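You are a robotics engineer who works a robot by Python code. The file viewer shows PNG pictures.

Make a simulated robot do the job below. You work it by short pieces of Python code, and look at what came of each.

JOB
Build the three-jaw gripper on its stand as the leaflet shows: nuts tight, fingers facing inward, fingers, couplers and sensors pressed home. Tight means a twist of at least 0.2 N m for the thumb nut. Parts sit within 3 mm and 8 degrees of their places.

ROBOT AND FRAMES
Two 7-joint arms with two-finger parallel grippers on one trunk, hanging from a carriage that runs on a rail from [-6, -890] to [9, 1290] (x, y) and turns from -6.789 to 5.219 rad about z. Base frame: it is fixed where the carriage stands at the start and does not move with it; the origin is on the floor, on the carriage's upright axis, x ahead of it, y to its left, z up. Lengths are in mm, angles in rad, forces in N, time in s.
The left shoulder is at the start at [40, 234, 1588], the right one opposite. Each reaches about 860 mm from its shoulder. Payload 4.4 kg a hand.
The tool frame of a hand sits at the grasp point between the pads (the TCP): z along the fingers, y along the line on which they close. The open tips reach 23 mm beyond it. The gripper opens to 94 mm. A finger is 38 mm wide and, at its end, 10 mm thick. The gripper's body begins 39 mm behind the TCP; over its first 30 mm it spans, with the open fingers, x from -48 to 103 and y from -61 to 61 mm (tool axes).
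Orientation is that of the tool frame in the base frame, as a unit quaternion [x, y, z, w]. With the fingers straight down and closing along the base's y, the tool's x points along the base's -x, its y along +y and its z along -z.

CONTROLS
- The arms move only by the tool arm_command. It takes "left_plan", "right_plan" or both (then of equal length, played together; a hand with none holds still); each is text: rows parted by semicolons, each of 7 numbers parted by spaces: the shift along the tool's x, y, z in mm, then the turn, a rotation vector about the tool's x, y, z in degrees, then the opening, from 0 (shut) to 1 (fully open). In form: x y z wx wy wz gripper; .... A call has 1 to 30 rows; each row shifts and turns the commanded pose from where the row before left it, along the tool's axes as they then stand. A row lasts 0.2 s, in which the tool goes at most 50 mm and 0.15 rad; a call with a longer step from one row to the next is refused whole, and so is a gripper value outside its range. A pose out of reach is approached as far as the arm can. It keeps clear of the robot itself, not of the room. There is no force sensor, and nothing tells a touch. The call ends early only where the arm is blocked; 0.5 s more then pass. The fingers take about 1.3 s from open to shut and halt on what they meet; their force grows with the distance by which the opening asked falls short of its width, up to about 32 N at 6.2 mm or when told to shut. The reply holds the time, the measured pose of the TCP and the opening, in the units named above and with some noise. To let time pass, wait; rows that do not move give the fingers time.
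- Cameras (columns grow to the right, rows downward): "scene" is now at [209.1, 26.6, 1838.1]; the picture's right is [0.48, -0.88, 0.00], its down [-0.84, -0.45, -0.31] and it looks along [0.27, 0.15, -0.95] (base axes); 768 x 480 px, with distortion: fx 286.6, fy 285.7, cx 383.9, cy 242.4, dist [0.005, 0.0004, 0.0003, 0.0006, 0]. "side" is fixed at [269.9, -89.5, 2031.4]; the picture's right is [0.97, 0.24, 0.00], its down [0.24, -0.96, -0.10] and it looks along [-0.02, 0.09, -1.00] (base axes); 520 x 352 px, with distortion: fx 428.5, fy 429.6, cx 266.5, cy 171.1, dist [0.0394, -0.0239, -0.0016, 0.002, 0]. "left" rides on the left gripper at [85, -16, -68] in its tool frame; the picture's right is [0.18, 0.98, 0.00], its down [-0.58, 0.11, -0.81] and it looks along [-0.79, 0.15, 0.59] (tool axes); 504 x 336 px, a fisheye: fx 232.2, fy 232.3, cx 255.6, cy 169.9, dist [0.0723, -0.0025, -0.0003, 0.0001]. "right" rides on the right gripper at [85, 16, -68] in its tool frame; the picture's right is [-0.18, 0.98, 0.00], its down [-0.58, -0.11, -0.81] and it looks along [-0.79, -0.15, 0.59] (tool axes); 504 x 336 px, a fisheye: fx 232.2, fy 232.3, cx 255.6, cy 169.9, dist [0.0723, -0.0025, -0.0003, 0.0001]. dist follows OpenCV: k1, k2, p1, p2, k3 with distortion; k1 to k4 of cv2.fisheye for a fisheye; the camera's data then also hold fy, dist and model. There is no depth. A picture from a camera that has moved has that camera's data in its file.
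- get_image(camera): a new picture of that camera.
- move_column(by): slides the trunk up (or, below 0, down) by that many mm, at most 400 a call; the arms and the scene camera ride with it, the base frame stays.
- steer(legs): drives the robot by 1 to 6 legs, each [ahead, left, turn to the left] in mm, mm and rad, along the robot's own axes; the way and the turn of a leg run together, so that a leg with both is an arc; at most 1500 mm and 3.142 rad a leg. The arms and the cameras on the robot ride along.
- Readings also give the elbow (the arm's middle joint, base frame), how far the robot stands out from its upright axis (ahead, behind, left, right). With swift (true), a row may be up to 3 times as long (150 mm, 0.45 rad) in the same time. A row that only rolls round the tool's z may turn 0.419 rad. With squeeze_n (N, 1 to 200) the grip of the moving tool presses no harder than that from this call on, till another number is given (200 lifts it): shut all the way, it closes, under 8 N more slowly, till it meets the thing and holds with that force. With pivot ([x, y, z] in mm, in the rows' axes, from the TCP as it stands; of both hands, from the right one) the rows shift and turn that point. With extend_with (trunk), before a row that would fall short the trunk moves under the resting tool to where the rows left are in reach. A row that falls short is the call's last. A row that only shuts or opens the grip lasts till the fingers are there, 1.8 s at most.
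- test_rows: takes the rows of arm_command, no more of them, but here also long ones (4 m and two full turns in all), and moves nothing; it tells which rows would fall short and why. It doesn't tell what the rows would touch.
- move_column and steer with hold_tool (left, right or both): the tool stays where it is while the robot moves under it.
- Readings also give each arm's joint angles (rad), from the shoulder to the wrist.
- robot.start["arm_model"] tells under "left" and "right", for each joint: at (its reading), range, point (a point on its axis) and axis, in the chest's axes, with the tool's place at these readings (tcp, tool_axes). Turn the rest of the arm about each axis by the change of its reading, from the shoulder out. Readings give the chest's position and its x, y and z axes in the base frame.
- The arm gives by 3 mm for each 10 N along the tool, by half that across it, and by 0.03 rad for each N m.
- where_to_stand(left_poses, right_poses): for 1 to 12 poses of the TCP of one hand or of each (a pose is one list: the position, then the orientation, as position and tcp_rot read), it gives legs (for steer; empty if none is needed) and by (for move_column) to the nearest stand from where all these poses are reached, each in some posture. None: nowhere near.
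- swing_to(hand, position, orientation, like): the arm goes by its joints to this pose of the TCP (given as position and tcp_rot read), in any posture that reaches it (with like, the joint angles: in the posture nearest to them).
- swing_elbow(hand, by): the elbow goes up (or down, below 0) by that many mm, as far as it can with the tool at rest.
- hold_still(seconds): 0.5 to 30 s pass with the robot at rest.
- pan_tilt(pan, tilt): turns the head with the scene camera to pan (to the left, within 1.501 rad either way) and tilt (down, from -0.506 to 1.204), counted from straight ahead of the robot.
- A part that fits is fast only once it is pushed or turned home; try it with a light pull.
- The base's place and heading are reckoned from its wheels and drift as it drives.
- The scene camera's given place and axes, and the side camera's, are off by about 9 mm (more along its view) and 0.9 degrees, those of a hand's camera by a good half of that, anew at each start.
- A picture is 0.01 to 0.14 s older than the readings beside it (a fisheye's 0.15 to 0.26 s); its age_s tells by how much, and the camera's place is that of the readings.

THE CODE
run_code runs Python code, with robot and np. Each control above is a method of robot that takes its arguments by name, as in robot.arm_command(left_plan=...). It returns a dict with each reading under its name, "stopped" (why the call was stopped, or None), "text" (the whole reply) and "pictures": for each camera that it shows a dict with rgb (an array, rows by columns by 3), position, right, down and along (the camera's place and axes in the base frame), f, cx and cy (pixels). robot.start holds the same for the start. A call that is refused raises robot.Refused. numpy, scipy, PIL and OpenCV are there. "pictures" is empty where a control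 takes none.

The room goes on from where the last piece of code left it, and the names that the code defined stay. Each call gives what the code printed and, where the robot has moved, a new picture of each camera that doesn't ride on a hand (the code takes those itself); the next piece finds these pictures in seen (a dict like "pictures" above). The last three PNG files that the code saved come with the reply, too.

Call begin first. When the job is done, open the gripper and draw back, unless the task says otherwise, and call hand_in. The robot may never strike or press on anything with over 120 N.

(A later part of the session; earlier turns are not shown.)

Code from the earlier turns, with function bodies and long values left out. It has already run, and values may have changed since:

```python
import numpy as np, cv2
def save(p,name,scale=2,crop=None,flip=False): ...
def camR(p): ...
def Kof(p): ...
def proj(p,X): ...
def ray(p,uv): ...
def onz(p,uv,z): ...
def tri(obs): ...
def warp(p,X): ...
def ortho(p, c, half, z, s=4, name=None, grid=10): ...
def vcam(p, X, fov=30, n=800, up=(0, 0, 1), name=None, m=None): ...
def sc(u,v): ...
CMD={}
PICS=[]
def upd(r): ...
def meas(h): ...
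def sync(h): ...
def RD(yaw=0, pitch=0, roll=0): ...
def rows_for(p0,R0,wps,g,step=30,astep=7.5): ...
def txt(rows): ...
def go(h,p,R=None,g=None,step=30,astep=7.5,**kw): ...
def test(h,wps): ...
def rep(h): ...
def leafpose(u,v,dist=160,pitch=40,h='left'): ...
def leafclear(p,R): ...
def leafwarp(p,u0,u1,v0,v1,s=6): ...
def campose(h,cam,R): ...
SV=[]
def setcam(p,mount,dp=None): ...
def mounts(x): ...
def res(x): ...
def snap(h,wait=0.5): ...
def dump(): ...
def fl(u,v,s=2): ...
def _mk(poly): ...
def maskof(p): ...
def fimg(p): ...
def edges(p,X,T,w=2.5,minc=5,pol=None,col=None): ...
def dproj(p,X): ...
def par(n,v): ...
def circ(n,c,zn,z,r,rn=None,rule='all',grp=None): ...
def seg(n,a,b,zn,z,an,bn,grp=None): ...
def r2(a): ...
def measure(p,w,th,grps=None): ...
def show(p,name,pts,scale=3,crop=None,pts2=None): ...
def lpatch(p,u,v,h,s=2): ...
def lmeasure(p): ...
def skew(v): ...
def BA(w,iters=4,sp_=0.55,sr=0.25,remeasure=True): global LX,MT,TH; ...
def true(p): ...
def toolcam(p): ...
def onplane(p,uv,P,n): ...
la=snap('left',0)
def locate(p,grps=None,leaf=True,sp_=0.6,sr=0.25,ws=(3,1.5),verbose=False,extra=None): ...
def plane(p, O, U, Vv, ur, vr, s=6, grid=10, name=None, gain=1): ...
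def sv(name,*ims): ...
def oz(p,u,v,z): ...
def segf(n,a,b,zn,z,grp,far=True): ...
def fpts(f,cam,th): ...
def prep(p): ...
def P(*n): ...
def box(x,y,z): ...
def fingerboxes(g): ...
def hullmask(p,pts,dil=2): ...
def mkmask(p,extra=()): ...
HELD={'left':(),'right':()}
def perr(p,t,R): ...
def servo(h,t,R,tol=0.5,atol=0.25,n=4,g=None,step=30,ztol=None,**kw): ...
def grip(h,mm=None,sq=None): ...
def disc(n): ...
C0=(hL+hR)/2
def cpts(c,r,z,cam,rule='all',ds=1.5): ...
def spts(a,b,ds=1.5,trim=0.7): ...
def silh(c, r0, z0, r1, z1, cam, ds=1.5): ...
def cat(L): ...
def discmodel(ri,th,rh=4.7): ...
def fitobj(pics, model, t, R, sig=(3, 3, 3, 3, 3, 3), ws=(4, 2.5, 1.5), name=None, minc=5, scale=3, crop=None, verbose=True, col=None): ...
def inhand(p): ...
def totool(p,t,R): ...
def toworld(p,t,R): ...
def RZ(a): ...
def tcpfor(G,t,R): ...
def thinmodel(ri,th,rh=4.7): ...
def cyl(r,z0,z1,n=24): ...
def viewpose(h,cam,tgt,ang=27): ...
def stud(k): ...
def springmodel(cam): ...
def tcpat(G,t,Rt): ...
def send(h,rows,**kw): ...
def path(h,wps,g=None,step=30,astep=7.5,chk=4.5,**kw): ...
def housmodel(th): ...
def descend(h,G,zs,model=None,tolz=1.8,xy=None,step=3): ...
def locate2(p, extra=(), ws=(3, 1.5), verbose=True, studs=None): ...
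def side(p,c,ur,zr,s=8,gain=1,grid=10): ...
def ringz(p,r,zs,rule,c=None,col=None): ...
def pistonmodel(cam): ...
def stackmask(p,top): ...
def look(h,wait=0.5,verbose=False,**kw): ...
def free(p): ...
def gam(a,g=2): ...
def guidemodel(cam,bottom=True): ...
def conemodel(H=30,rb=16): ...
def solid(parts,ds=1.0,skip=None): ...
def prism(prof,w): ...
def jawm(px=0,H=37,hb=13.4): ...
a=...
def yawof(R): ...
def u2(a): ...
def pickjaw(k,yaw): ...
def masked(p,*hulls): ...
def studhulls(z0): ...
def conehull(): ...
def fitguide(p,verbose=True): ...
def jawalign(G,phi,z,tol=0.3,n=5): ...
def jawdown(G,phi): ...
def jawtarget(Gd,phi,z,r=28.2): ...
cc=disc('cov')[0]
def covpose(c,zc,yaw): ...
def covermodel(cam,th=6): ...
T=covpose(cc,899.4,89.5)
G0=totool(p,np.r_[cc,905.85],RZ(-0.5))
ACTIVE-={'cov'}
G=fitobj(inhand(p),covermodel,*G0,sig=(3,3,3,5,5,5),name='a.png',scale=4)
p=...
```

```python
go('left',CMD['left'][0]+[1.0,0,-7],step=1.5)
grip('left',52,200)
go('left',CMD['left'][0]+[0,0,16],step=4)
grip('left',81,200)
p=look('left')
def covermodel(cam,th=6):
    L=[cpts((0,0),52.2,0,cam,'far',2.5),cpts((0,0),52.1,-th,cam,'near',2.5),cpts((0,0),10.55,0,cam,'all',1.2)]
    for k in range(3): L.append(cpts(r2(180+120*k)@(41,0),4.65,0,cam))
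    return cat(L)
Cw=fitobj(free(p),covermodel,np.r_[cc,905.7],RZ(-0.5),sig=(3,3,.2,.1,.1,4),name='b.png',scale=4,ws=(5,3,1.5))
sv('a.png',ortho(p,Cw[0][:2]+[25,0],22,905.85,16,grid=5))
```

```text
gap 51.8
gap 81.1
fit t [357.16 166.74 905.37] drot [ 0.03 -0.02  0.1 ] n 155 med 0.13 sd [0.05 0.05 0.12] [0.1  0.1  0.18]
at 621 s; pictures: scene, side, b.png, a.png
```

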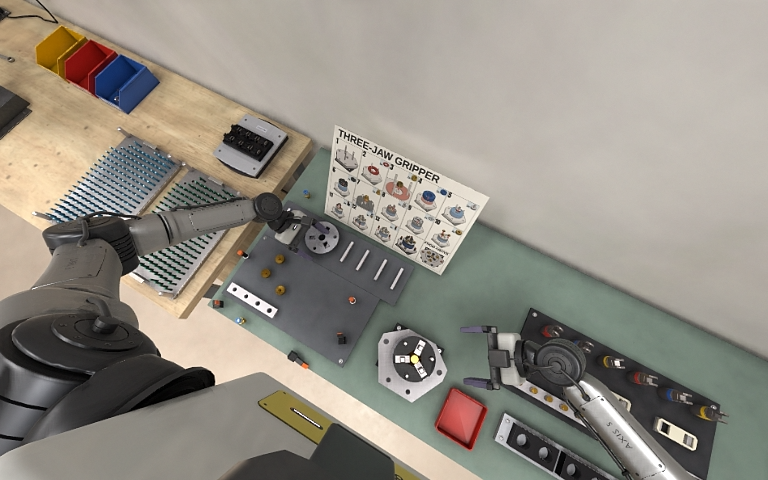

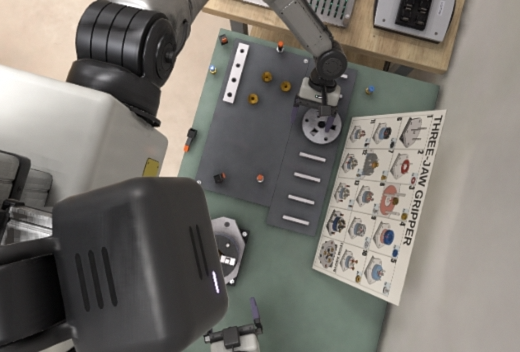

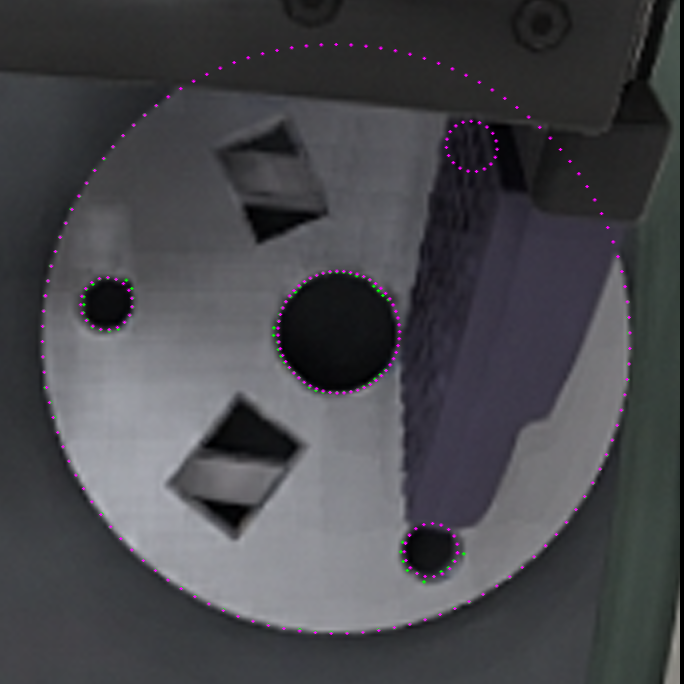

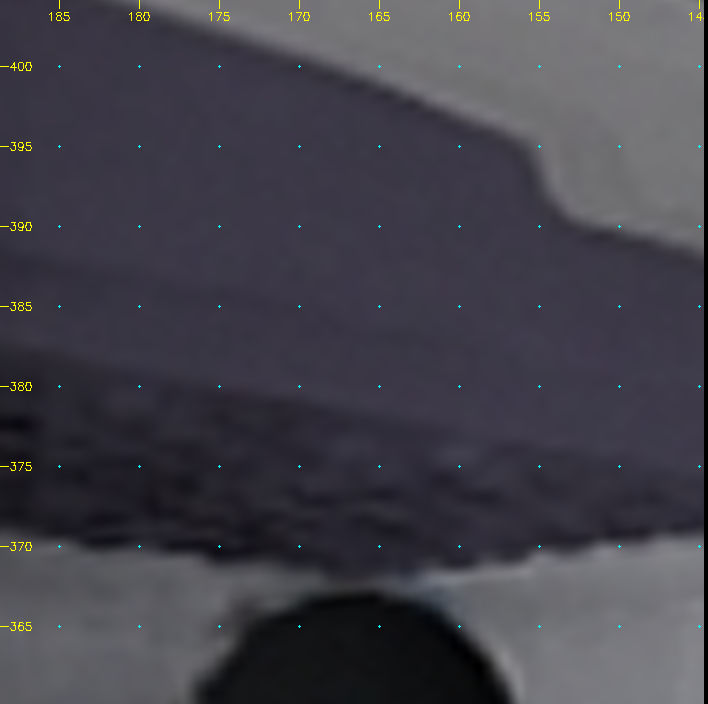

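```python
tq=toolcam(p)
g=p['gap']
sv('a.png',plane(tq,(0,-g/2,0),(1,0,0),(0,0,-1),(-28,28),(-30,15),12,grid=5,gain=1.8),plane(tq,(0,g/2,0),(1,0,0),(0,0,-1),(-28,28),(-30,15),12,grid=5,gain=1.8))
t,R=true(la); sv('b.png',plane(a if isinstance(a,dict) else PICS[73],t+R.apply([0,-57,0]),R.apply([1,0,0]),-R.apply([0,0,1]),(-28,28),(-30,15),12,grid=5,gain=1.6))
```

```text
at 621 s; pictures: a.png, b.png
```

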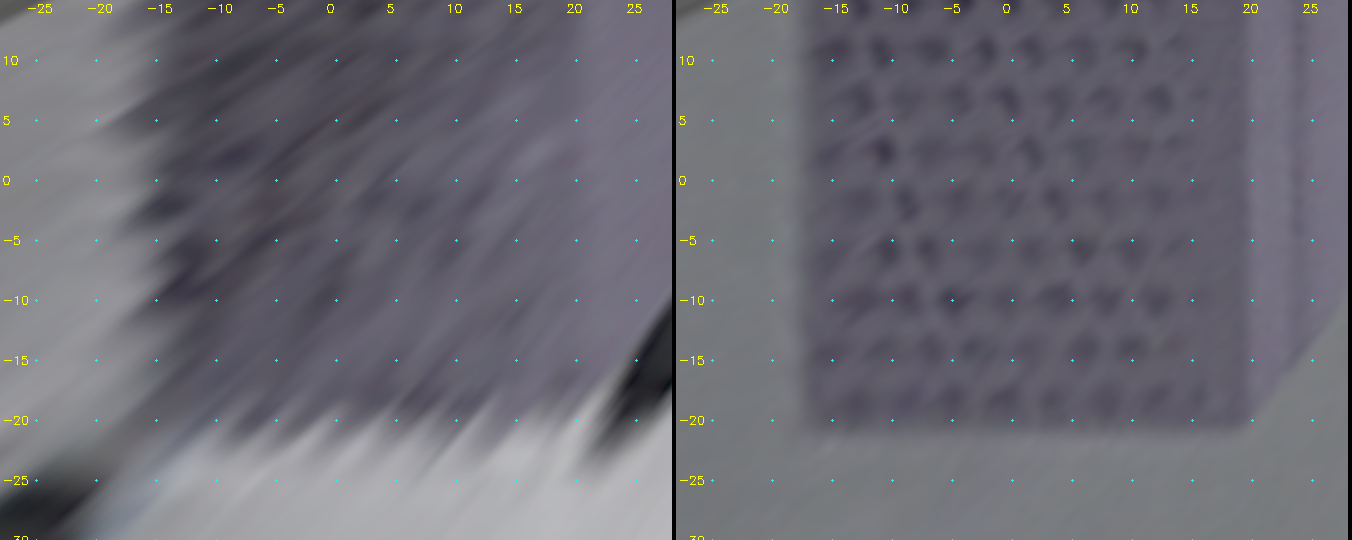

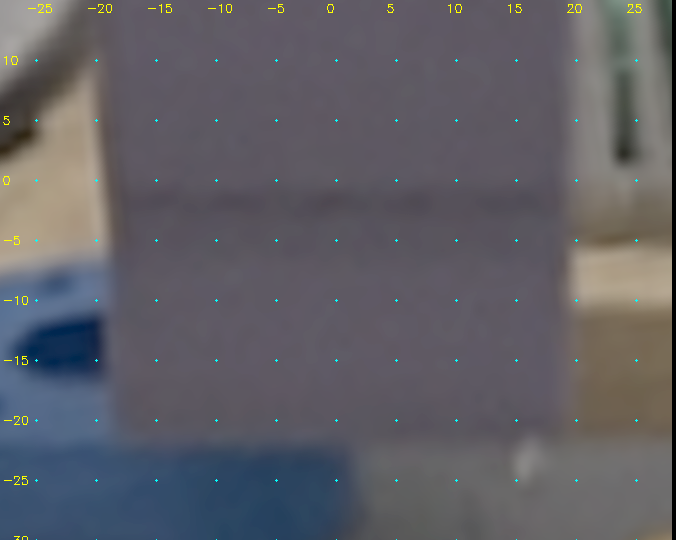

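```python
CORN=np.array([-18.3,0,21.5])
def covpose2(c,zc,yaw):
    R=RD(yaw,-45); return np.r_[c,zc]+16*u2(yaw+90)-R.apply(CORN),R
cc2=Cw[0][:2]; yw=yawof(Cw[1])+90
p=servo('left',*covpose2(cc2,910,yw),n=2,step=5)
Cw=fitobj(free(p),covermodel,np.r_[cc2,905.6],Cw[1],sig=(3,3,.2,.1,.1,1),ws=(3,1.5))
def relservo(target,model,W,n=3,tol=0.5,step=2,**kw):
    # target(W) gives the TCP pose for an object pose W; both are taken from one picture
    p=look('left')
    for i in range(n+1):
        Wn=fitobj(free(p),model,*W,verbose=False,**kw); t,R=target(Wn); e=p['t']-t
        print(' rel err',e)
        if np.abs(e).max()<tol or i==n: return p,Wn
        go('left',CMD['left'][0]-e*(1 if i==0 else 0.8),step=step); p=look('left')
kw=dict(sig=(2,2,1,.1,.1,1),ws=(3,1.5))
p,Wn=relservo(lambda W:covpose2(W[0][:2],W[0][2]+2+0.3,yw),covermodel,Cw,**kw)
p,Wn=relservo(lambda W:covpose2(W[0][:2],W[0][2]-5.5+0.3,yw),covermodel,Cw,n=2,**kw)
print(Wn[0])
G0=totool(p,Wn[0],RZ(yawof(Wn[1]))); print(G0[0])
Gb=fitobj(inhand(p),covermodel,*G0,sig=(3,3,3,5,5,5))
grip('left',0,200)
p=look('left'); G=fitobj(inhand(p),covermodel,*G0,sig=(3,3,3,5,5,5))
go('left',CMD['left'][0]+[0,0,10],step=2)
for w in (0.5,4):
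    p=look('left',wait=w); G1=fitobj(inhand(p),covermodel,*G0,sig=(3,3,3,8,8,5),ws=(6,4,2.5,1.5),name='a.png',scale=4); tw=toworld(p,*G1); print(p['gap'],tw[0],tw[1].as_euler('xyz',degrees=True))
```

```text
servo left err [0.11 0.5  0.37] rot [-0.14 -0.29  0.18] sd [0.2  0.3  0.24]
 servo left err [-0.74  0.08 -0.11] rot [ 0.38 -0.09  0.15] sd [0.19 0.3  0.23]
fit t [357.42 166.84 905.45] drot [ 0.04  0.01 -0.28] n 164 med 0.18 sd [0.05 0.05 0.12] [0.1  0.1  0.15]
 rel err [-0.99  0.08  2.26]
 rel err [ 0.02  0.65 -0.32]
 rel err [-0.15  0.63 -0.47]
 rel err [ 0.36 -0.22  0.54]
 rel err [ 0.32 -0.21  8.1 ]
 rel err [-0.34 -0.16  0.04]
[357.54 166.75 905.18]
[-14.65 -16.27  17.89]
fit t [-14.38 -16.35  17.81] drot [-0.08 -1.14 -0.15] n 160 med 0.13 sd [0.14 0.07 0.12] [0.23 0.38 0.25]
gap 70.6
fit t [-14.57 -16.26  17.84] drot [-0.15 -1.15 -0.05] n 153 med 0.14 sd [0.13 0.07 0.11] [0.25 0.37 0.22]
fit t [-14.56 -16.28  17.93] drot [-0.24 -1.35  0.02] n 150 med 0.14 sd [0.17 0.08 0.15] [0.29 0.48 0.25]
70.6 [356.76 166.28 915.06] [ 1.22  0.24 -0.41]
fit t [-14.5  -16.29  17.91] drot [-0.26 -1.54 -0.01] n 148 med 0.15 sd [0.18 0.08 0.15] [0.3  0.49 0.26]
70.6 [356.78 166.16 915.04] [ 1.41  0.28 -0.41]
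at 637 s; pictures: scene, side, a.png
```

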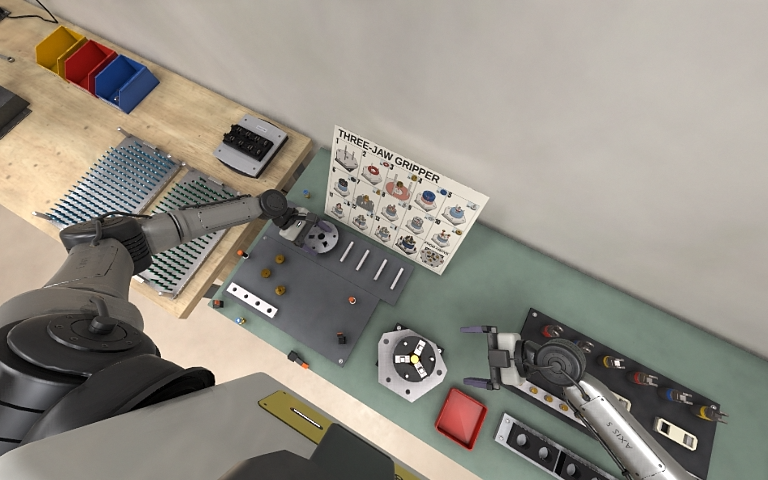

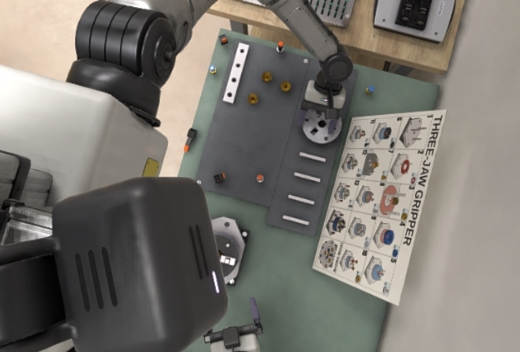

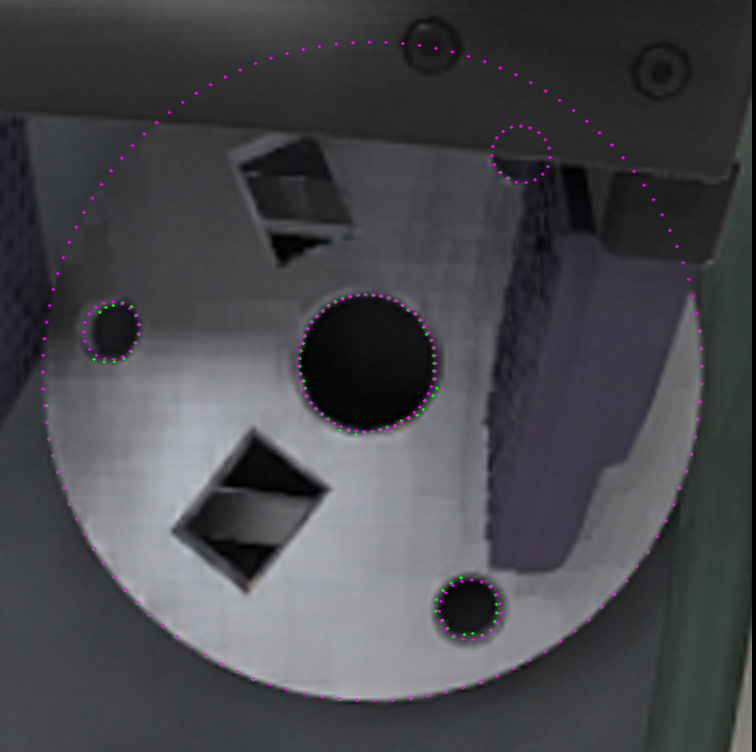

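```python
G=(G0[0]+[0.1,0,-0.2],G0[1])
HELD['left']=(G[0]+G[1].apply(cyl(53,0,-6)),)
go('left',CMD['left'][0]+[-20,0,60],step=10)
go('left',CMD['left'][0]+[-30,-120,66],step=14)
p=look('left'); fitobj(inhand(p),covermodel,*G,sig=(3,3,3,5,5,5))
Gs=(np.r_[183.35,-231.45,996.2],RZ(-0.55))
T=tcpfor(G,np.r_[Gs[0][:2],1042],RZ(-0.5))
go('left',*T,step=14); rep('left')
p=servo('left',*tcpfor(G,np.r_[Gs[0][:2],1033],RZ(-0.5)),n=3,step=5)
fitobj(inhand(p),covermodel,*G,sig=(3,3,3,5,5,5))
q=look('right'); q=locate2(free(q),studs=1000)
tw=toworld(p,*G); print('cover',tw[0]-np.r_[C0,0],tw[1].as_euler('xyz',degrees=True))
show(p,'a.png',p['ee'],2);sv('b.png',side(q,C0,(-65,65),(975,1050),9))
```

```text
fit t [-14.1  -16.81  18.56] drot [-1.43 -3.81 -1.05] n 137 med 0.20 sd [0.14 0.11 0.13] [0.31 0.4  0.33]
left pos [ 165.1 -229.9 1063.5] err [-1.94 -0.66 -1.27] rot err [0.35 0.33 0.27] gap 70.6 q [-0.091, 0.363, -1.059, 2.183, 0.445, -1.126, 2.653] chest z 1486.7
 servo left err [-2.01 -1.53 -1.07] rot [0.34 0.37 0.3 ] sd [0.22 0.19 0.22]
 servo left err [-0.56  0.69  0.02] rot [ 0.07 -0.31 -0.2 ] sd [0.23 0.2  0.22]
 servo left err [ 0.06 -0.5  -0.45] rot [-0.12  0.16 -0.2 ] sd [0.23 0.19 0.21]
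fit t [-14.13 -15.04  18.01] drot [ 2.38 -1.79  2.07] n 155 med 0.31 sd [0.13 0.1  0.14] [0.33 0.42 0.26]
loc2 n 85 med 0.14 [ 0.19  0.2  -0.53  0.03 -0.15 -0.09] [0.22 0.36 0.25]
cover [   0.06   -0.7  1032.51] [-0.12  0.16 -0.7 ]
at 651 s; pictures: scene, side, a.png, b.png
```

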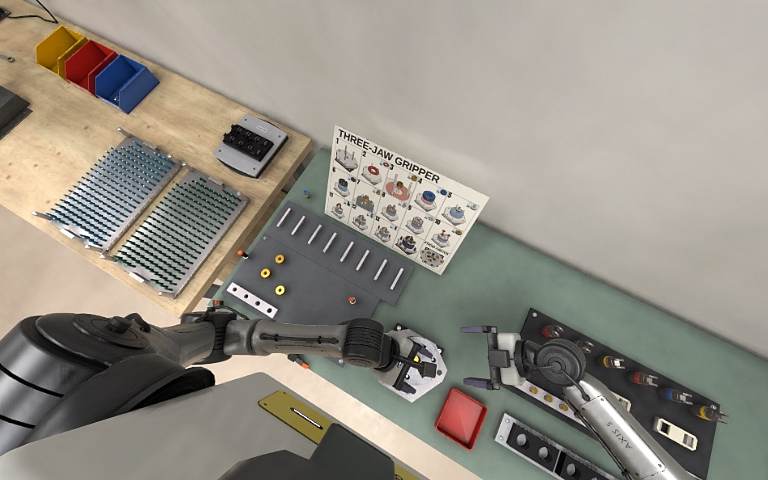

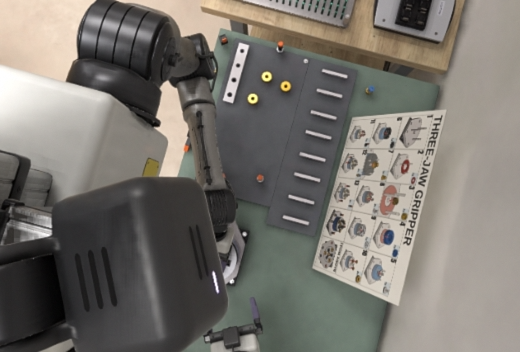

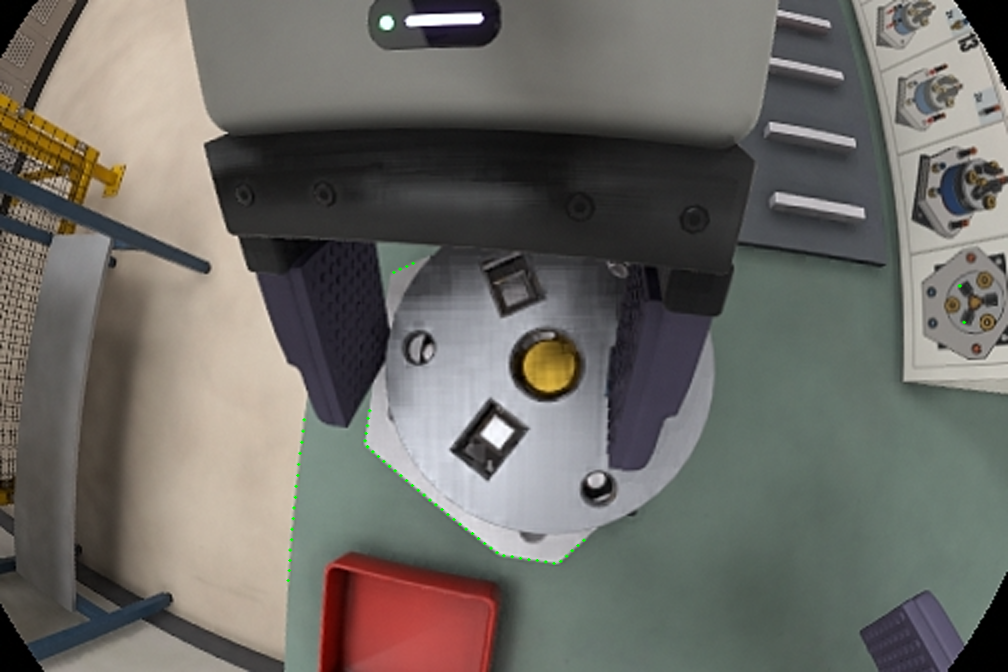

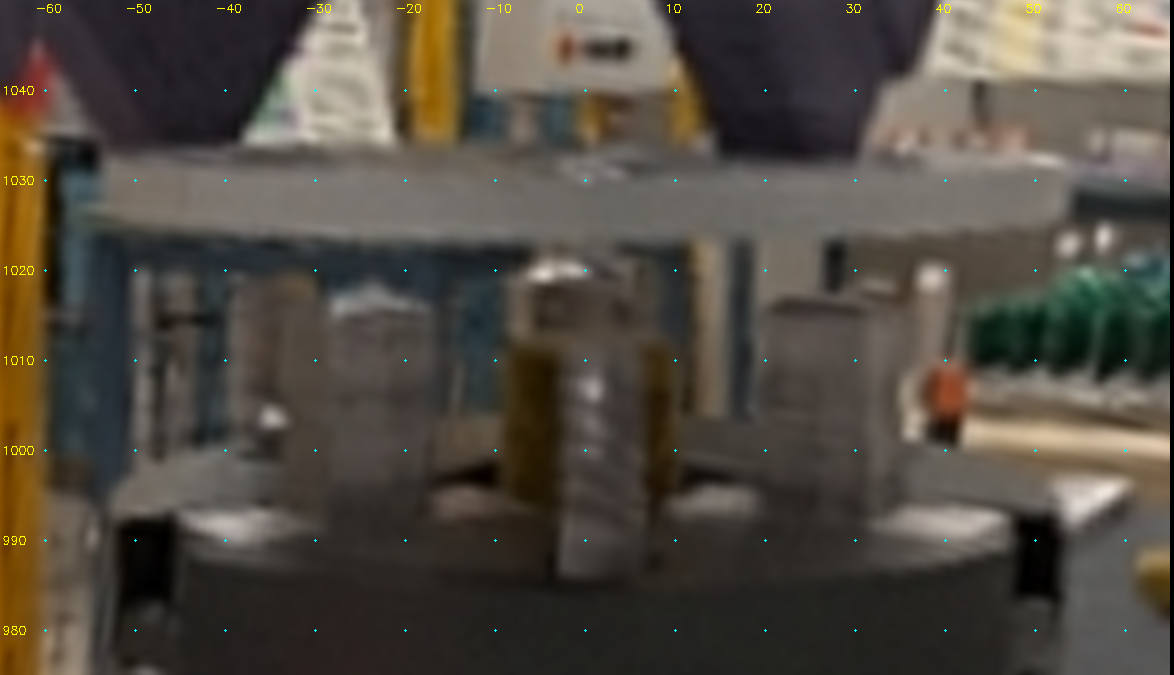

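```python
p=servo('left',*tcpfor(G,np.r_[Gs[0][:2],1026.5],RZ(-0.5)),n=4,step=2,tol=0.4)
p=descend('left',G,[1024.3],None,xy=Gs[0][:2],step=1)
def rimmodel(cam): return cat([cpts((0,0),52.15,0,cam,'all',2)])
fitobj(inhand(p),rimmodel,*G,sig=(2,2,.3,.3,.3,.3),ws=(2,1.2))
q=look('right'); q=locate2(free(q),studs=1000)
sv('a.png',ortho(p,C0,58,1019,8,grid=0)); sv('b.png',side(q,C0,(-65,65),(975,1050),9))
```

```text
servo left err [ 0.08 -0.57 -0.76] rot [-0.09  0.16 -0.18] sd [0.22 0.19 0.2 ]
 servo left err [ 0.85 -0.31  0.1 ] rot [ 0.18 -0.22 -0.19] sd [0.22 0.19 0.2 ]
 servo left err [-0.07  0.47  0.48] rot [ 0.17 -0.16  0.32] sd [0.22 0.19 0.2 ]
 servo left err [0.31 0.33 0.24] rot [ 0.02  0.36 -0.2 ] sd [0.21 0.19 0.2 ]
aim 1024.3 obj [  -0.     -0.57 1024.71] [-0.2   0.22 -0.69] lag 0.55
fit t [-14.53 -15.98  17.75] drot [0.04 0.04 0.04] n 68 med 0.18 sd [0.11 0.11 0.16] [0.3  0.29 0.3 ]
loc2 n 85 med 0.13 [ 0.14  0.25 -0.55  0.04 -0.18 -0.1 ] [0.23 0.38 0.25]
at 658 s; pictures: scene, side, a.png, b.png
```

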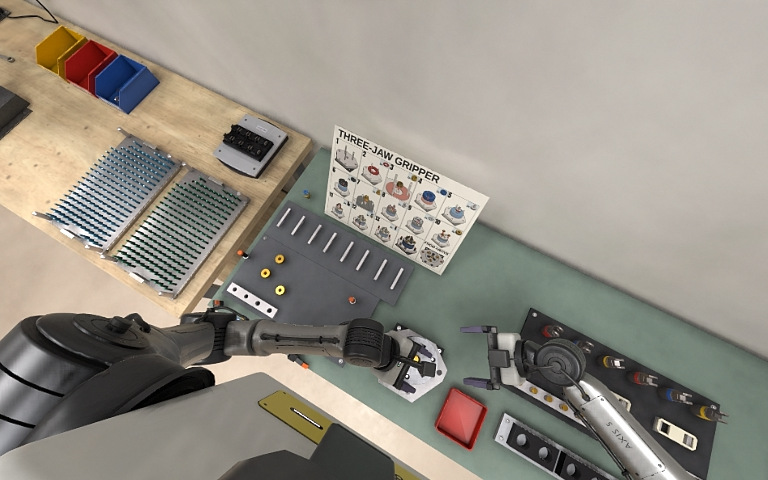

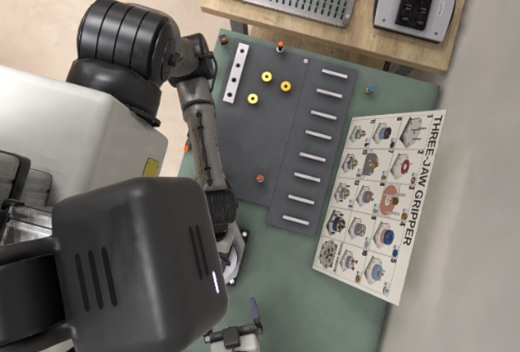

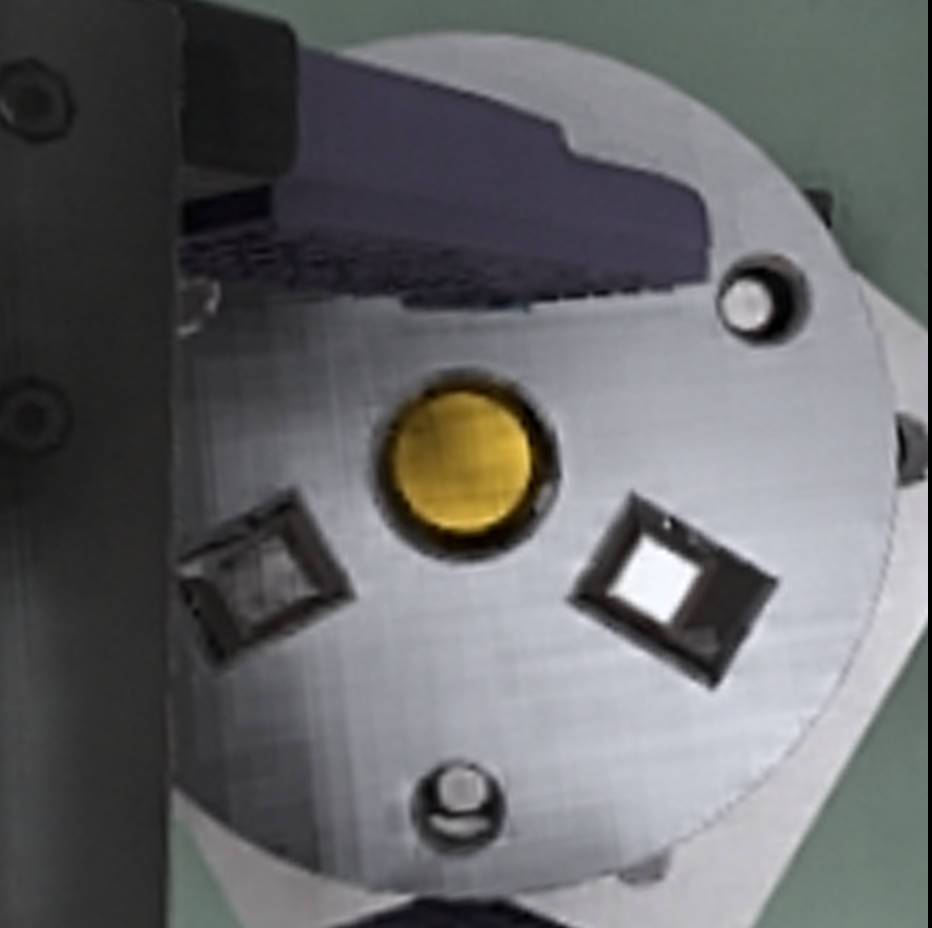

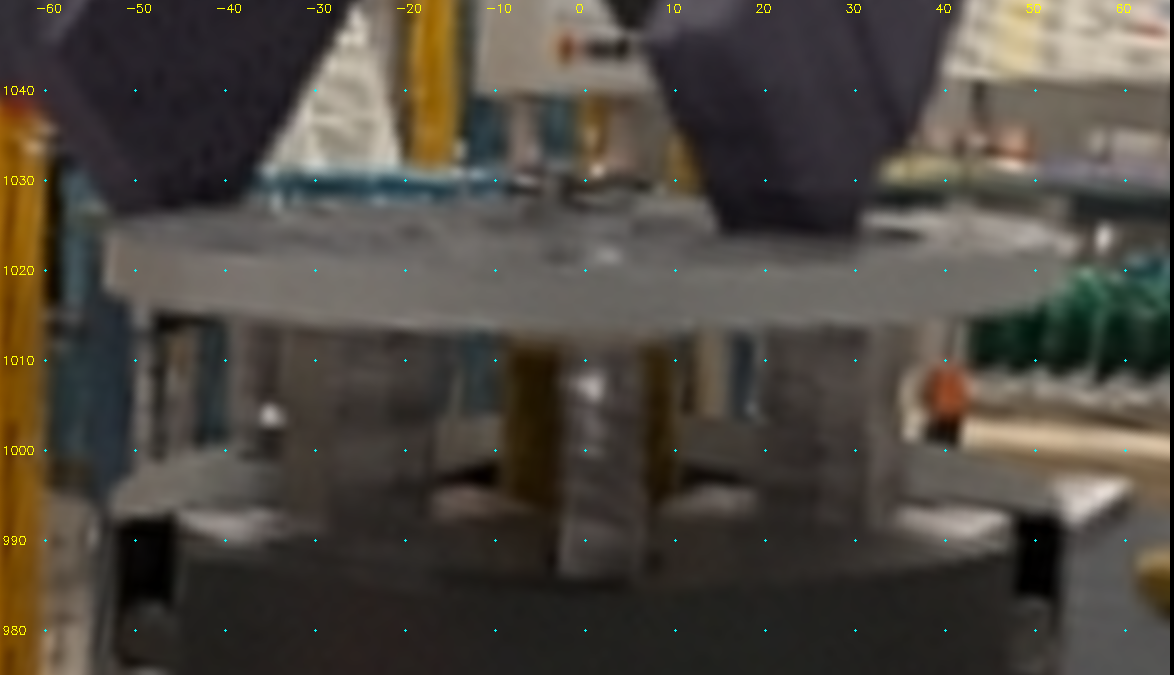

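```python
go('left',CMD['left'][0]+[-0.1,0.6,-1.0],step=1)
p=look('left'); tw=toworld(p,*G); print(tw[0]-np.r_[C0,0])
assert np.abs(tw[0][:2]-C0).max()<0.8
grip('left',79,200); HELD['left']=(); 
go('left',CMD['left'][0]+[0,0,25],step=6)
STACK=1002.2
p=look('left'); q=look('right'); q=locate2(free(q),studs=1005)
print(ringz(q,52,np.arange(990,1024,.2),'near'))
save(p,'a.png',4,(120,20,360,220),flip=True); sv('b.png',side(q,C0,(-65,65),(965,1040),9))
```

```text
[  -0.11   -0.64 1024.61]
gap 78.6
loc2 n 77 med 0.15 [ 0.08  0.3  -0.51  0.04 -0.18 -0.08] [0.25 0.39 0.25]
[(996.4, 91), (1001.6, 29), (1002.4, 37)]
at 663 s; pictures: scene, side, a.png, b.png
```

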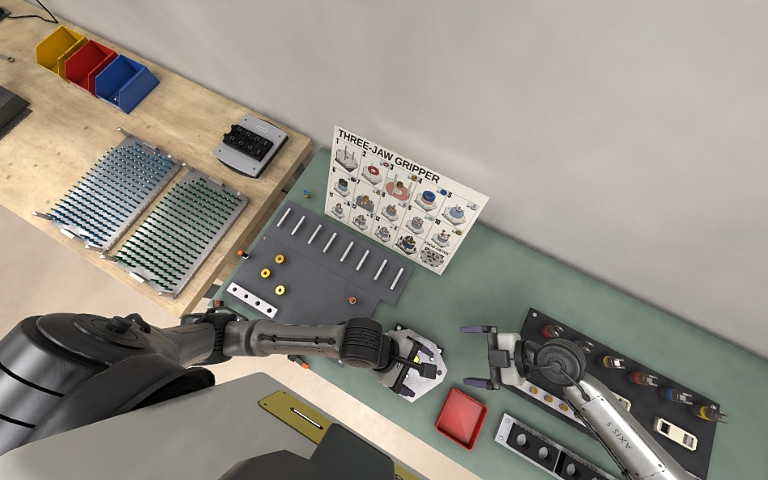

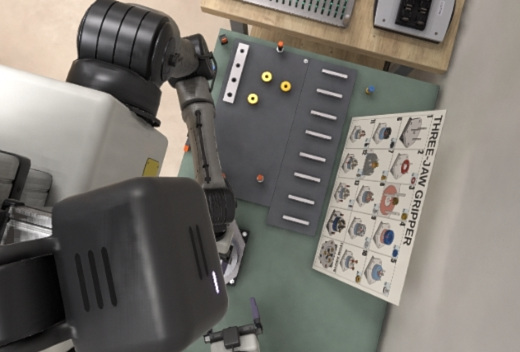

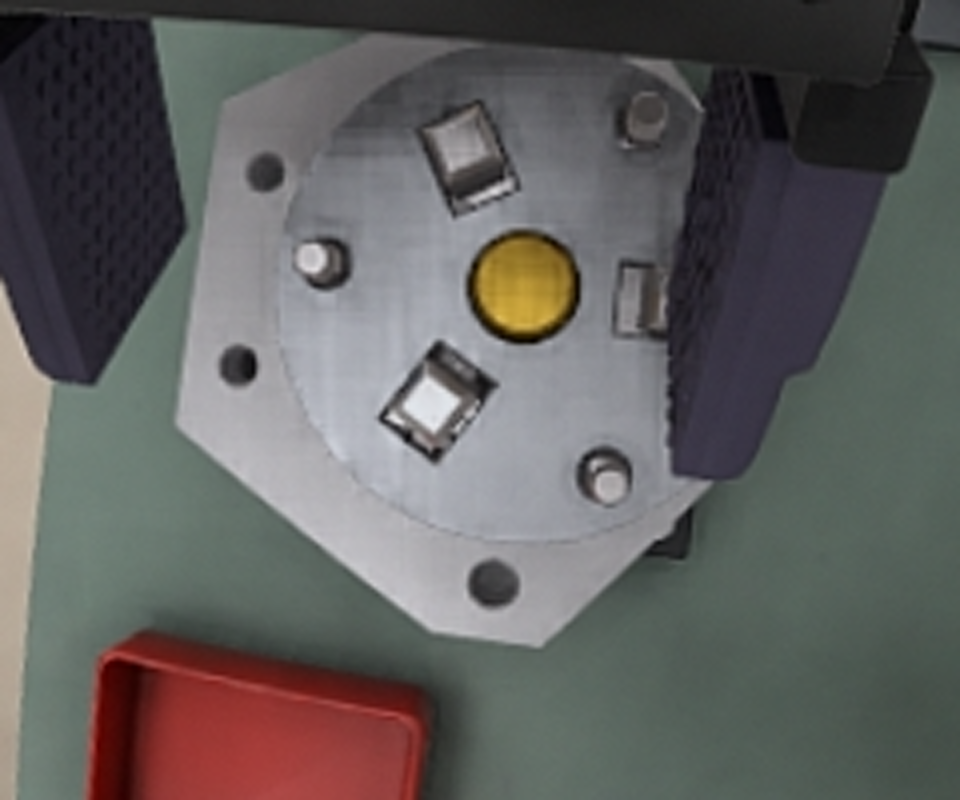

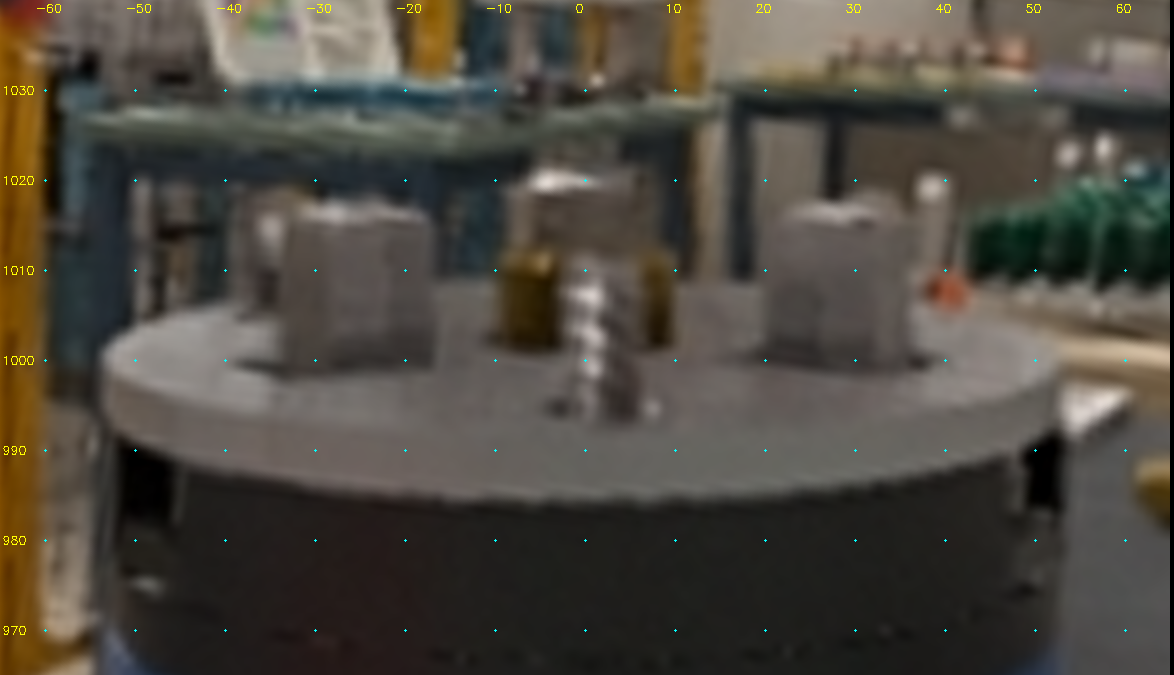

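```python
go('left',CMD['left'][0]+[0,40,10]); go('left',(200,50,1050),RD(20,0)); go('left',(190,200,1010),RD(-60,0),g=1)
NP=[]
for w in [((190,225,975),RD(-90,-10)),((195,215,975),RD(-150,20)),((200,225,975),RD(-30,0))]:
    go('left',*w); NP.append(look('left',verbose=True))
Xn=tri([(SV[2],fl(214,537)),(SV[4],fl(670,632)),(SV[5],fl(727,491)),(SV[8],fl(413,314)),(SV[9],fl(298,611)),(SV[16],fl(783,595))]);print(Xn)
sv('a.png',ortho(NP[0],(198,222),(62,60),Xn[0][2],7),side(NP[1],Xn[0],(-22,22),(870,920),14))
save(NP[1],'b.png',flip=True)
```

```text
loc left 322 n 140 leaf 0 med 0.09 dp [-0.11  0.17 -0.52 -0.05  0.17 -0.06] sd [0.14 0.17 0.13]
loc left 323 n 162 leaf 0 med 0.13 dp [ 0.43  0.74  0.76 -0.03 -0.05 -0.16] sd [0.26 0.18 0.19]
loc left 324 n 26 leaf 0 med 0.12 dp [-0.06 -0.21 -1.14  0.14  0.07 -0.03] sd [0.53 0.32 0.26]
(array([159.98, 188.45, 903.43]), array([0.52, 0.69, 0.85, 0.36, 0.84, 0.41]))
at 678 s; pictures: scene, side, a.png, b.png
```

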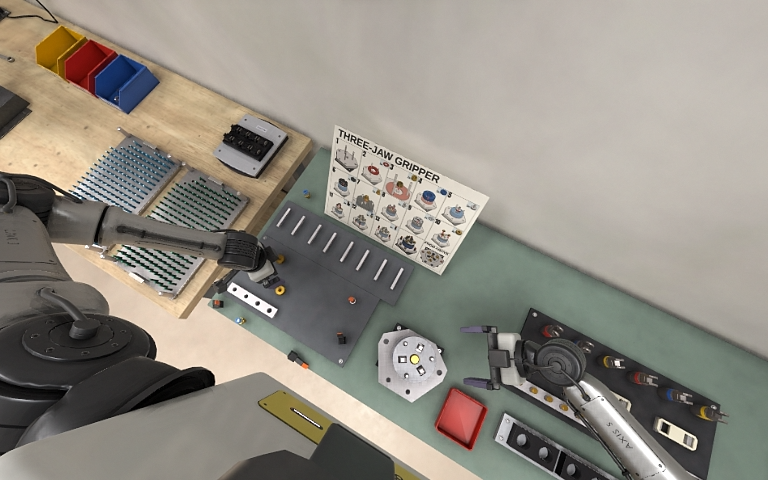

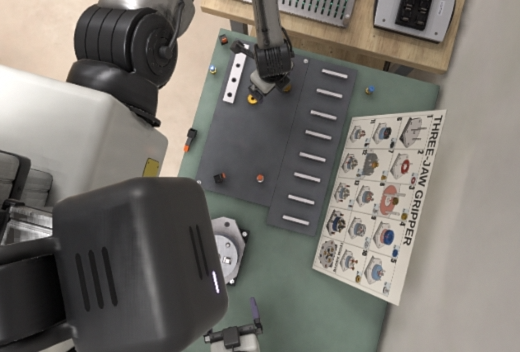

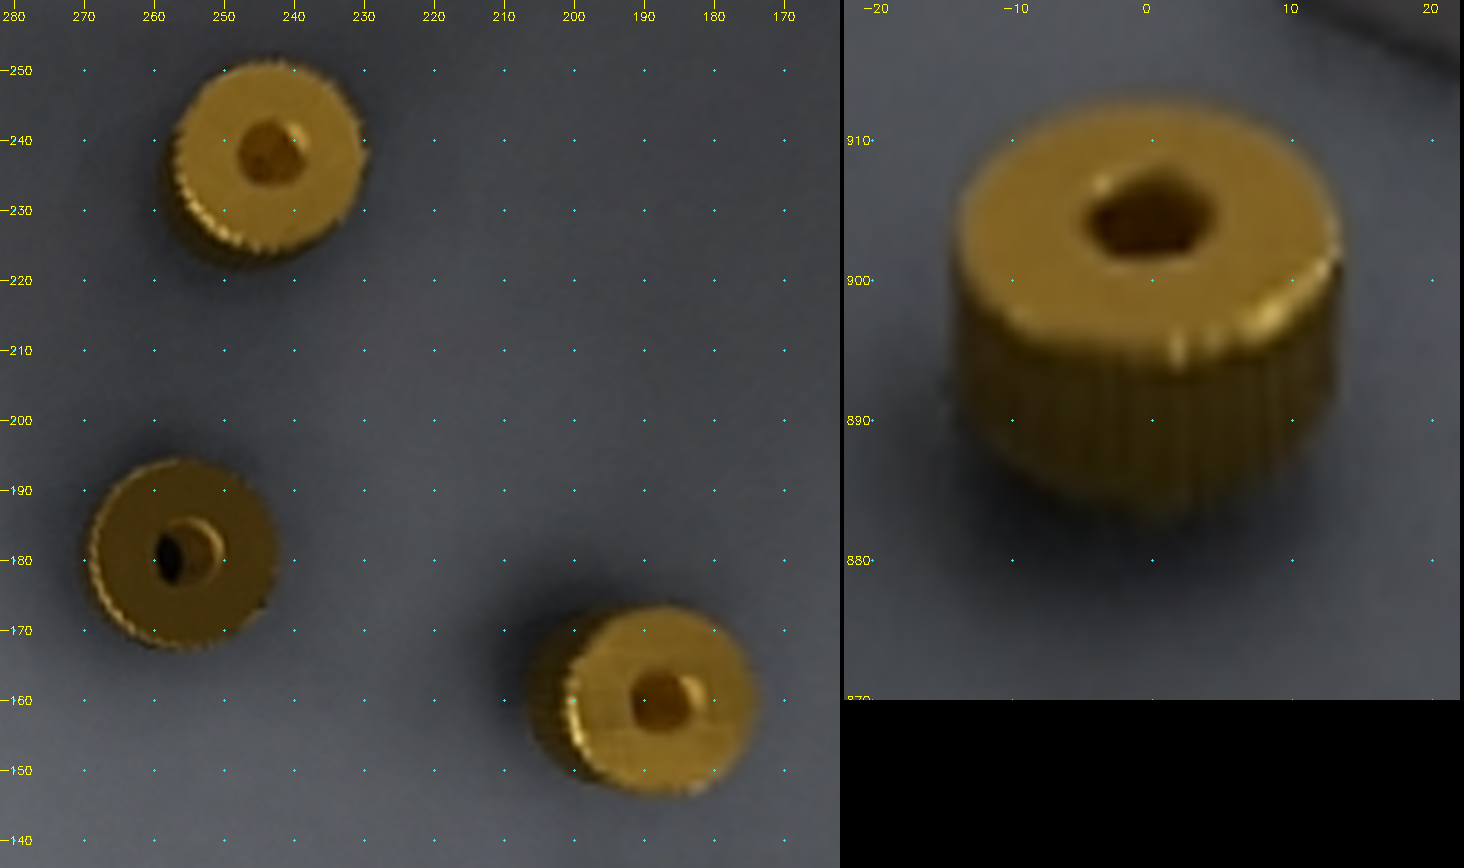

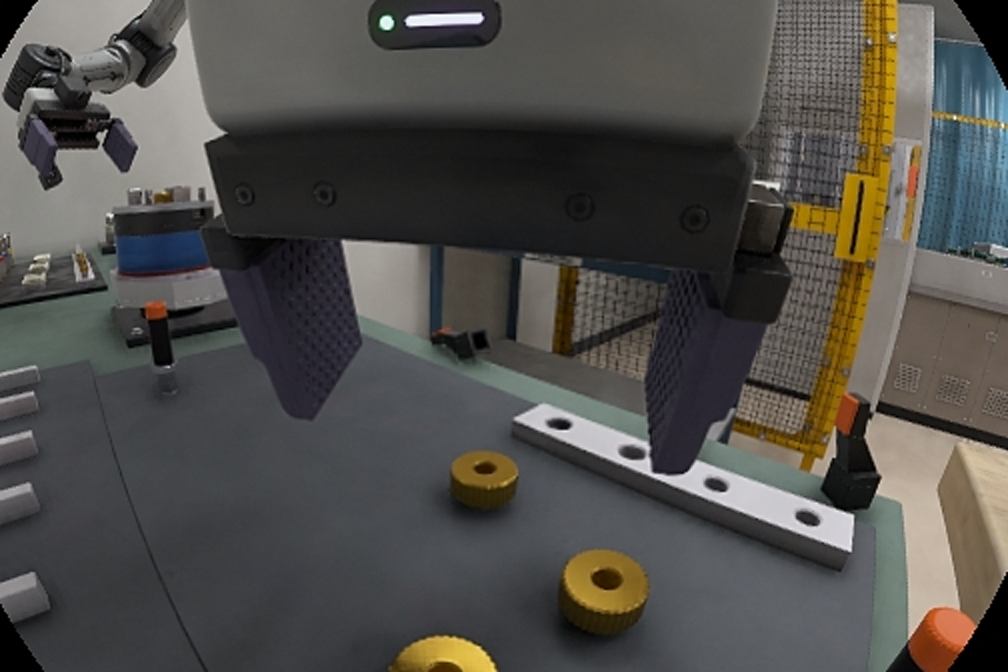

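```python
def nutmodel(cam,bot=True):
    L=[cpts((0,0),13.2,0,cam,'far',1.2),cpts((0,0),4.7,0,cam,'near',0.9)]+silh((0,0),13.7,-10.5,13.7,-1.5,cam,1.2)
    if bot: L.append(cpts((0,0),13.4,-12,cam,'near',1.2))
    return cat(L)
GOLD=(.6,.2,-.8)
NW=[fitobj([free(p) for p in NP]+[SV[4],SV[8]],lambda c:nutmodel(c,False),(x,y,903.9),RZ(0),sig=(2,2,1,.01,.01,.01),ws=(3,1.5),name='a.png' if x==160 else None,scale=5) for x,y in[(160,187.6),(181,255.7),(238,243.4)]]
VP=viewpose('right',(319,-486,1040),(183,-231,1000))
go('right',*VP)
def nutpose(c,ztop,yaw,ox,depth=9): R=RD(yaw); return np.r_[c,ztop-depth+21.7]-R.apply([ox,0,0]),R
for k,ox,ys in[(1,12,(15,-60,-135)),(2,-12,(-45,-120,-195)),(0,12,(-105,-180,-255)),(0,-12,(75,0,-75))]:
    print(k,stud(k),test('left',[((200,0,1070),RD(-60))]+[nutpose(stud(k),1050,ys[0],ox)]+[nutpose(stud(k),1020,y,ox) for y in ys]))
```

```text
fit t [160.   188.13 904.34] drot [ 0.  0. -0.] n 331 med 0.28 sd [0.05 0.07 0.09] [0.01 0.01 0.01]
fit t [180.98 255.94 904.3 ] drot [-0. -0.  0.] n 320 med 0.28 sd [0.04 0.04 0.07] [0.01 0.01 0.01]
fit t [237.53 243.58 904.16] drot [-0.  0. -0.] n 248 med 0.19 sd [0.05 0.05 0.08] [0.01 0.01 0.01]
1 [ 203.51 -267.02] every row is in reach
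2 [ 204.06 -196.01] every row is in reach
0 [ 142.29 -231.04] every row is in reach
0 [ 142.29 -231.04] every row is in reach
at 680 s; pictures: scene, side, a.png
```

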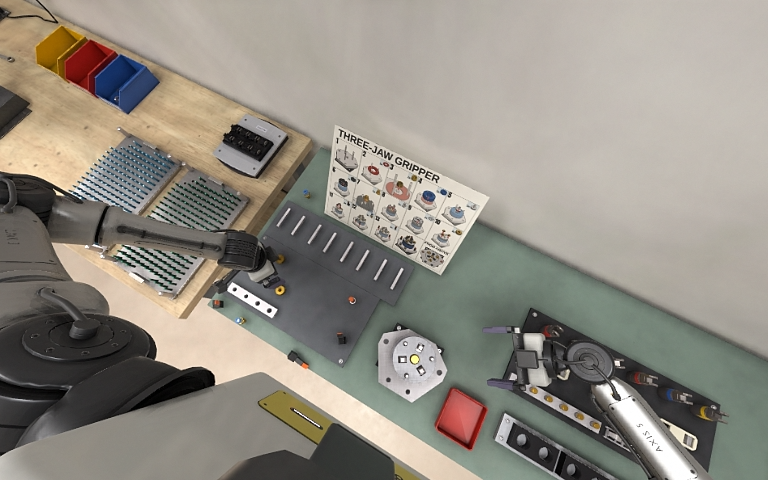

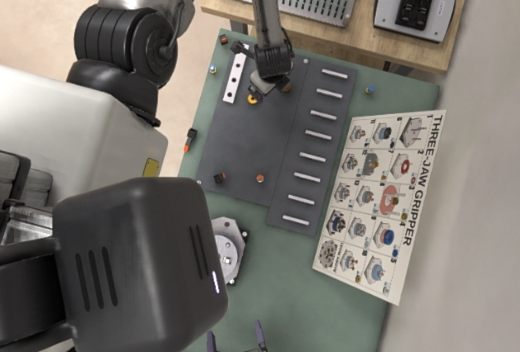

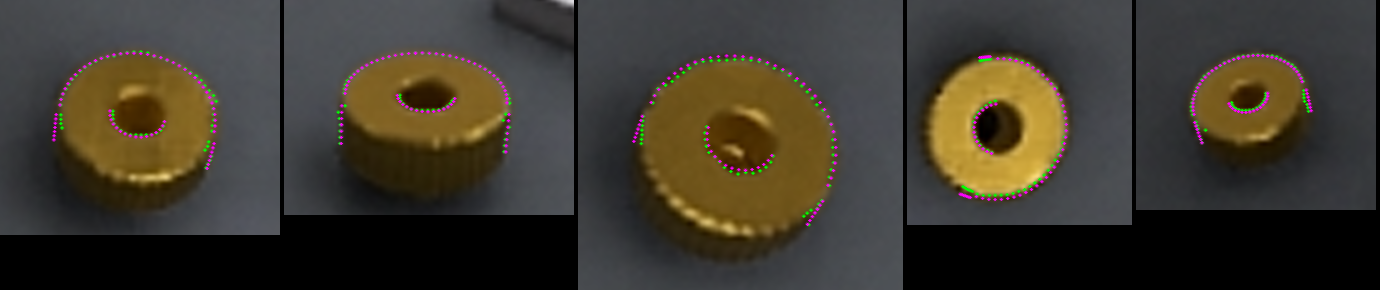

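```python
def clear(ox,gap,th,t=11):
    # th: direction of the fingers' long side, 0 = outward
    pts=np.concatenate([[(41,0)]+(np.array([(x,s*y) for x in np.linspace(-19.3,19.3,40)+ox for y in(gap/2,gap/2+t)]+[(x+ox,s*y) for x in(-19.3,19.3) for y in np.linspace(gap/2,gap/2+t,10)])@r2(th).T) for s in(-1,1)])
    d=[np.linalg.norm(pts,axis=1)-10]
    for a in(-60,60):
        q=np.abs(pts@r2(a)-(28.3,0))-(7,6.3); d.append(np.linalg.norm(np.maximum(q,0),axis=1)+np.minimum(q.max(1),0))
    return np.min(d)
for ox in(0,8,11,13):
    for g in(27,34): print(ox,g,np.array([clear(ox,g,th) for th in range(0,121,10)]).round(1))
def picknut(i,ox,yaw):
    c=NW[i][0]
    T=nutpose(c[:2],904.1,yaw,ox)
    go('left',T[0]+[0,0,70],T[1],g=38/94)
    p=servo('left',T[0]+[0,0,22],T[1],n=2)
    W=fitobj(free(p),lambda c:nutmodel(c,False),*NW[i],sig=(2,2,.15,.01,.01,.01),ws=(3,1.5))
    p=servo('left',*nutpose(W[0][:2],904.1,yaw,ox),n=2,step=5)
    G0=fitobj(inhand(p),nutmodel,*totool(p,*W),sig=(1.5,1.5,.3,.01,.01,.01),ws=(3,1.5))
    grip('left',0,200)
    go('left',CMD['left'][0]+[0,0,50],step=10)
    p=look('left')
    G=fitobj(inhand(p),nutmodel,G0[0]*[1,0,1],G0[1],sig=(1,.7,.3,.5,.5,.01),ws=(2,1.2),name='a.png',scale=7)
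    HELD['left']=(G[0]+G[1].apply(cyl(14,0,-16)),)
    return G0,G
G0,G=picknut(0,11.5,-90)
```

```text
0 27 [ 0.2 -1.3 -0.9  1.3  2.2 -0.1  1.1  1.7 -0.4 -1.7 -0.4  1.7  1.1]
0 34 [-0.9 -3.6 -3.4 -1.6  0.  -2.2 -2.4 -1.5 -3.7 -2.6 -3.7 -1.5 -2.4]
8 27 [ 7.2  4.8  3.2  2.3  3.2  4.4  4.3  1.7 -1.5 -4.7 -5.2 -2.7 -1.2]
8 34 [ 6.6  2.6  0.5 -0.7 -0.   0.9  1.2 -1.5 -4.3 -5.4 -5.3 -2.8 -2.5]
11 27 [10.   7.1  5.1  3.8  3.4  4.4  4.7  1.7 -1.5 -4.7 -5.4 -5.  -2.7]
11 34 [ 9.6  5.   2.4  0.8  0.1  0.9  1.2 -1.5 -4.3 -5.4 -5.6 -4.9 -2.5]
13 27 [12.   8.6  6.4  4.8  4.   4.4  4.7  1.7 -1.5 -4.7 -4.8 -6.  -3.7]
13 34 [11.6  6.9  3.7  1.8  0.7  0.9  1.2 -1.5 -4.3 -5.5 -4.1 -6.1 -2.5]
 servo left err [ 1.1   0.94 -0.3 ] rot [-0.16  0.07  0.08] sd [0.09 0.14 0.23]
 servo left err [ 0.08  0.34 -0.24] rot [-0.13  0.03  0.02] sd [0.09 0.14 0.23]
fit t [159.97 187.76 904.36] drot [-0. -0. -0.] n 66 med 0.19 sd [0.08 0.14 0.14] [0.01 0.01 0.01]
 servo left err [ 0.4  -1.45 -0.1 ] rot [-0.18 -0.01 -0.01] sd [0.09 0.13 0.2 ]
 servo left err [-0.44  0.48 -0.01] rot [-0.21 -0.    0.04] sd [0.08 0.13 0.19]
fit t [10.58  0.52 12.46] drot [-0.  0.  0.] n 81 med 0.28 sd [0.24 0.08 0.23] [0.01 0.01 0.01]
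gap 25.3
fit t [10.76  0.33 12.57] drot [ 0.09  0.18 -0.  ] n 36 med 0.18 sd [0.27 0.13 0.27] [0.45 0.39 0.01]
at 690 s; pictures: scene, side, a.png
```

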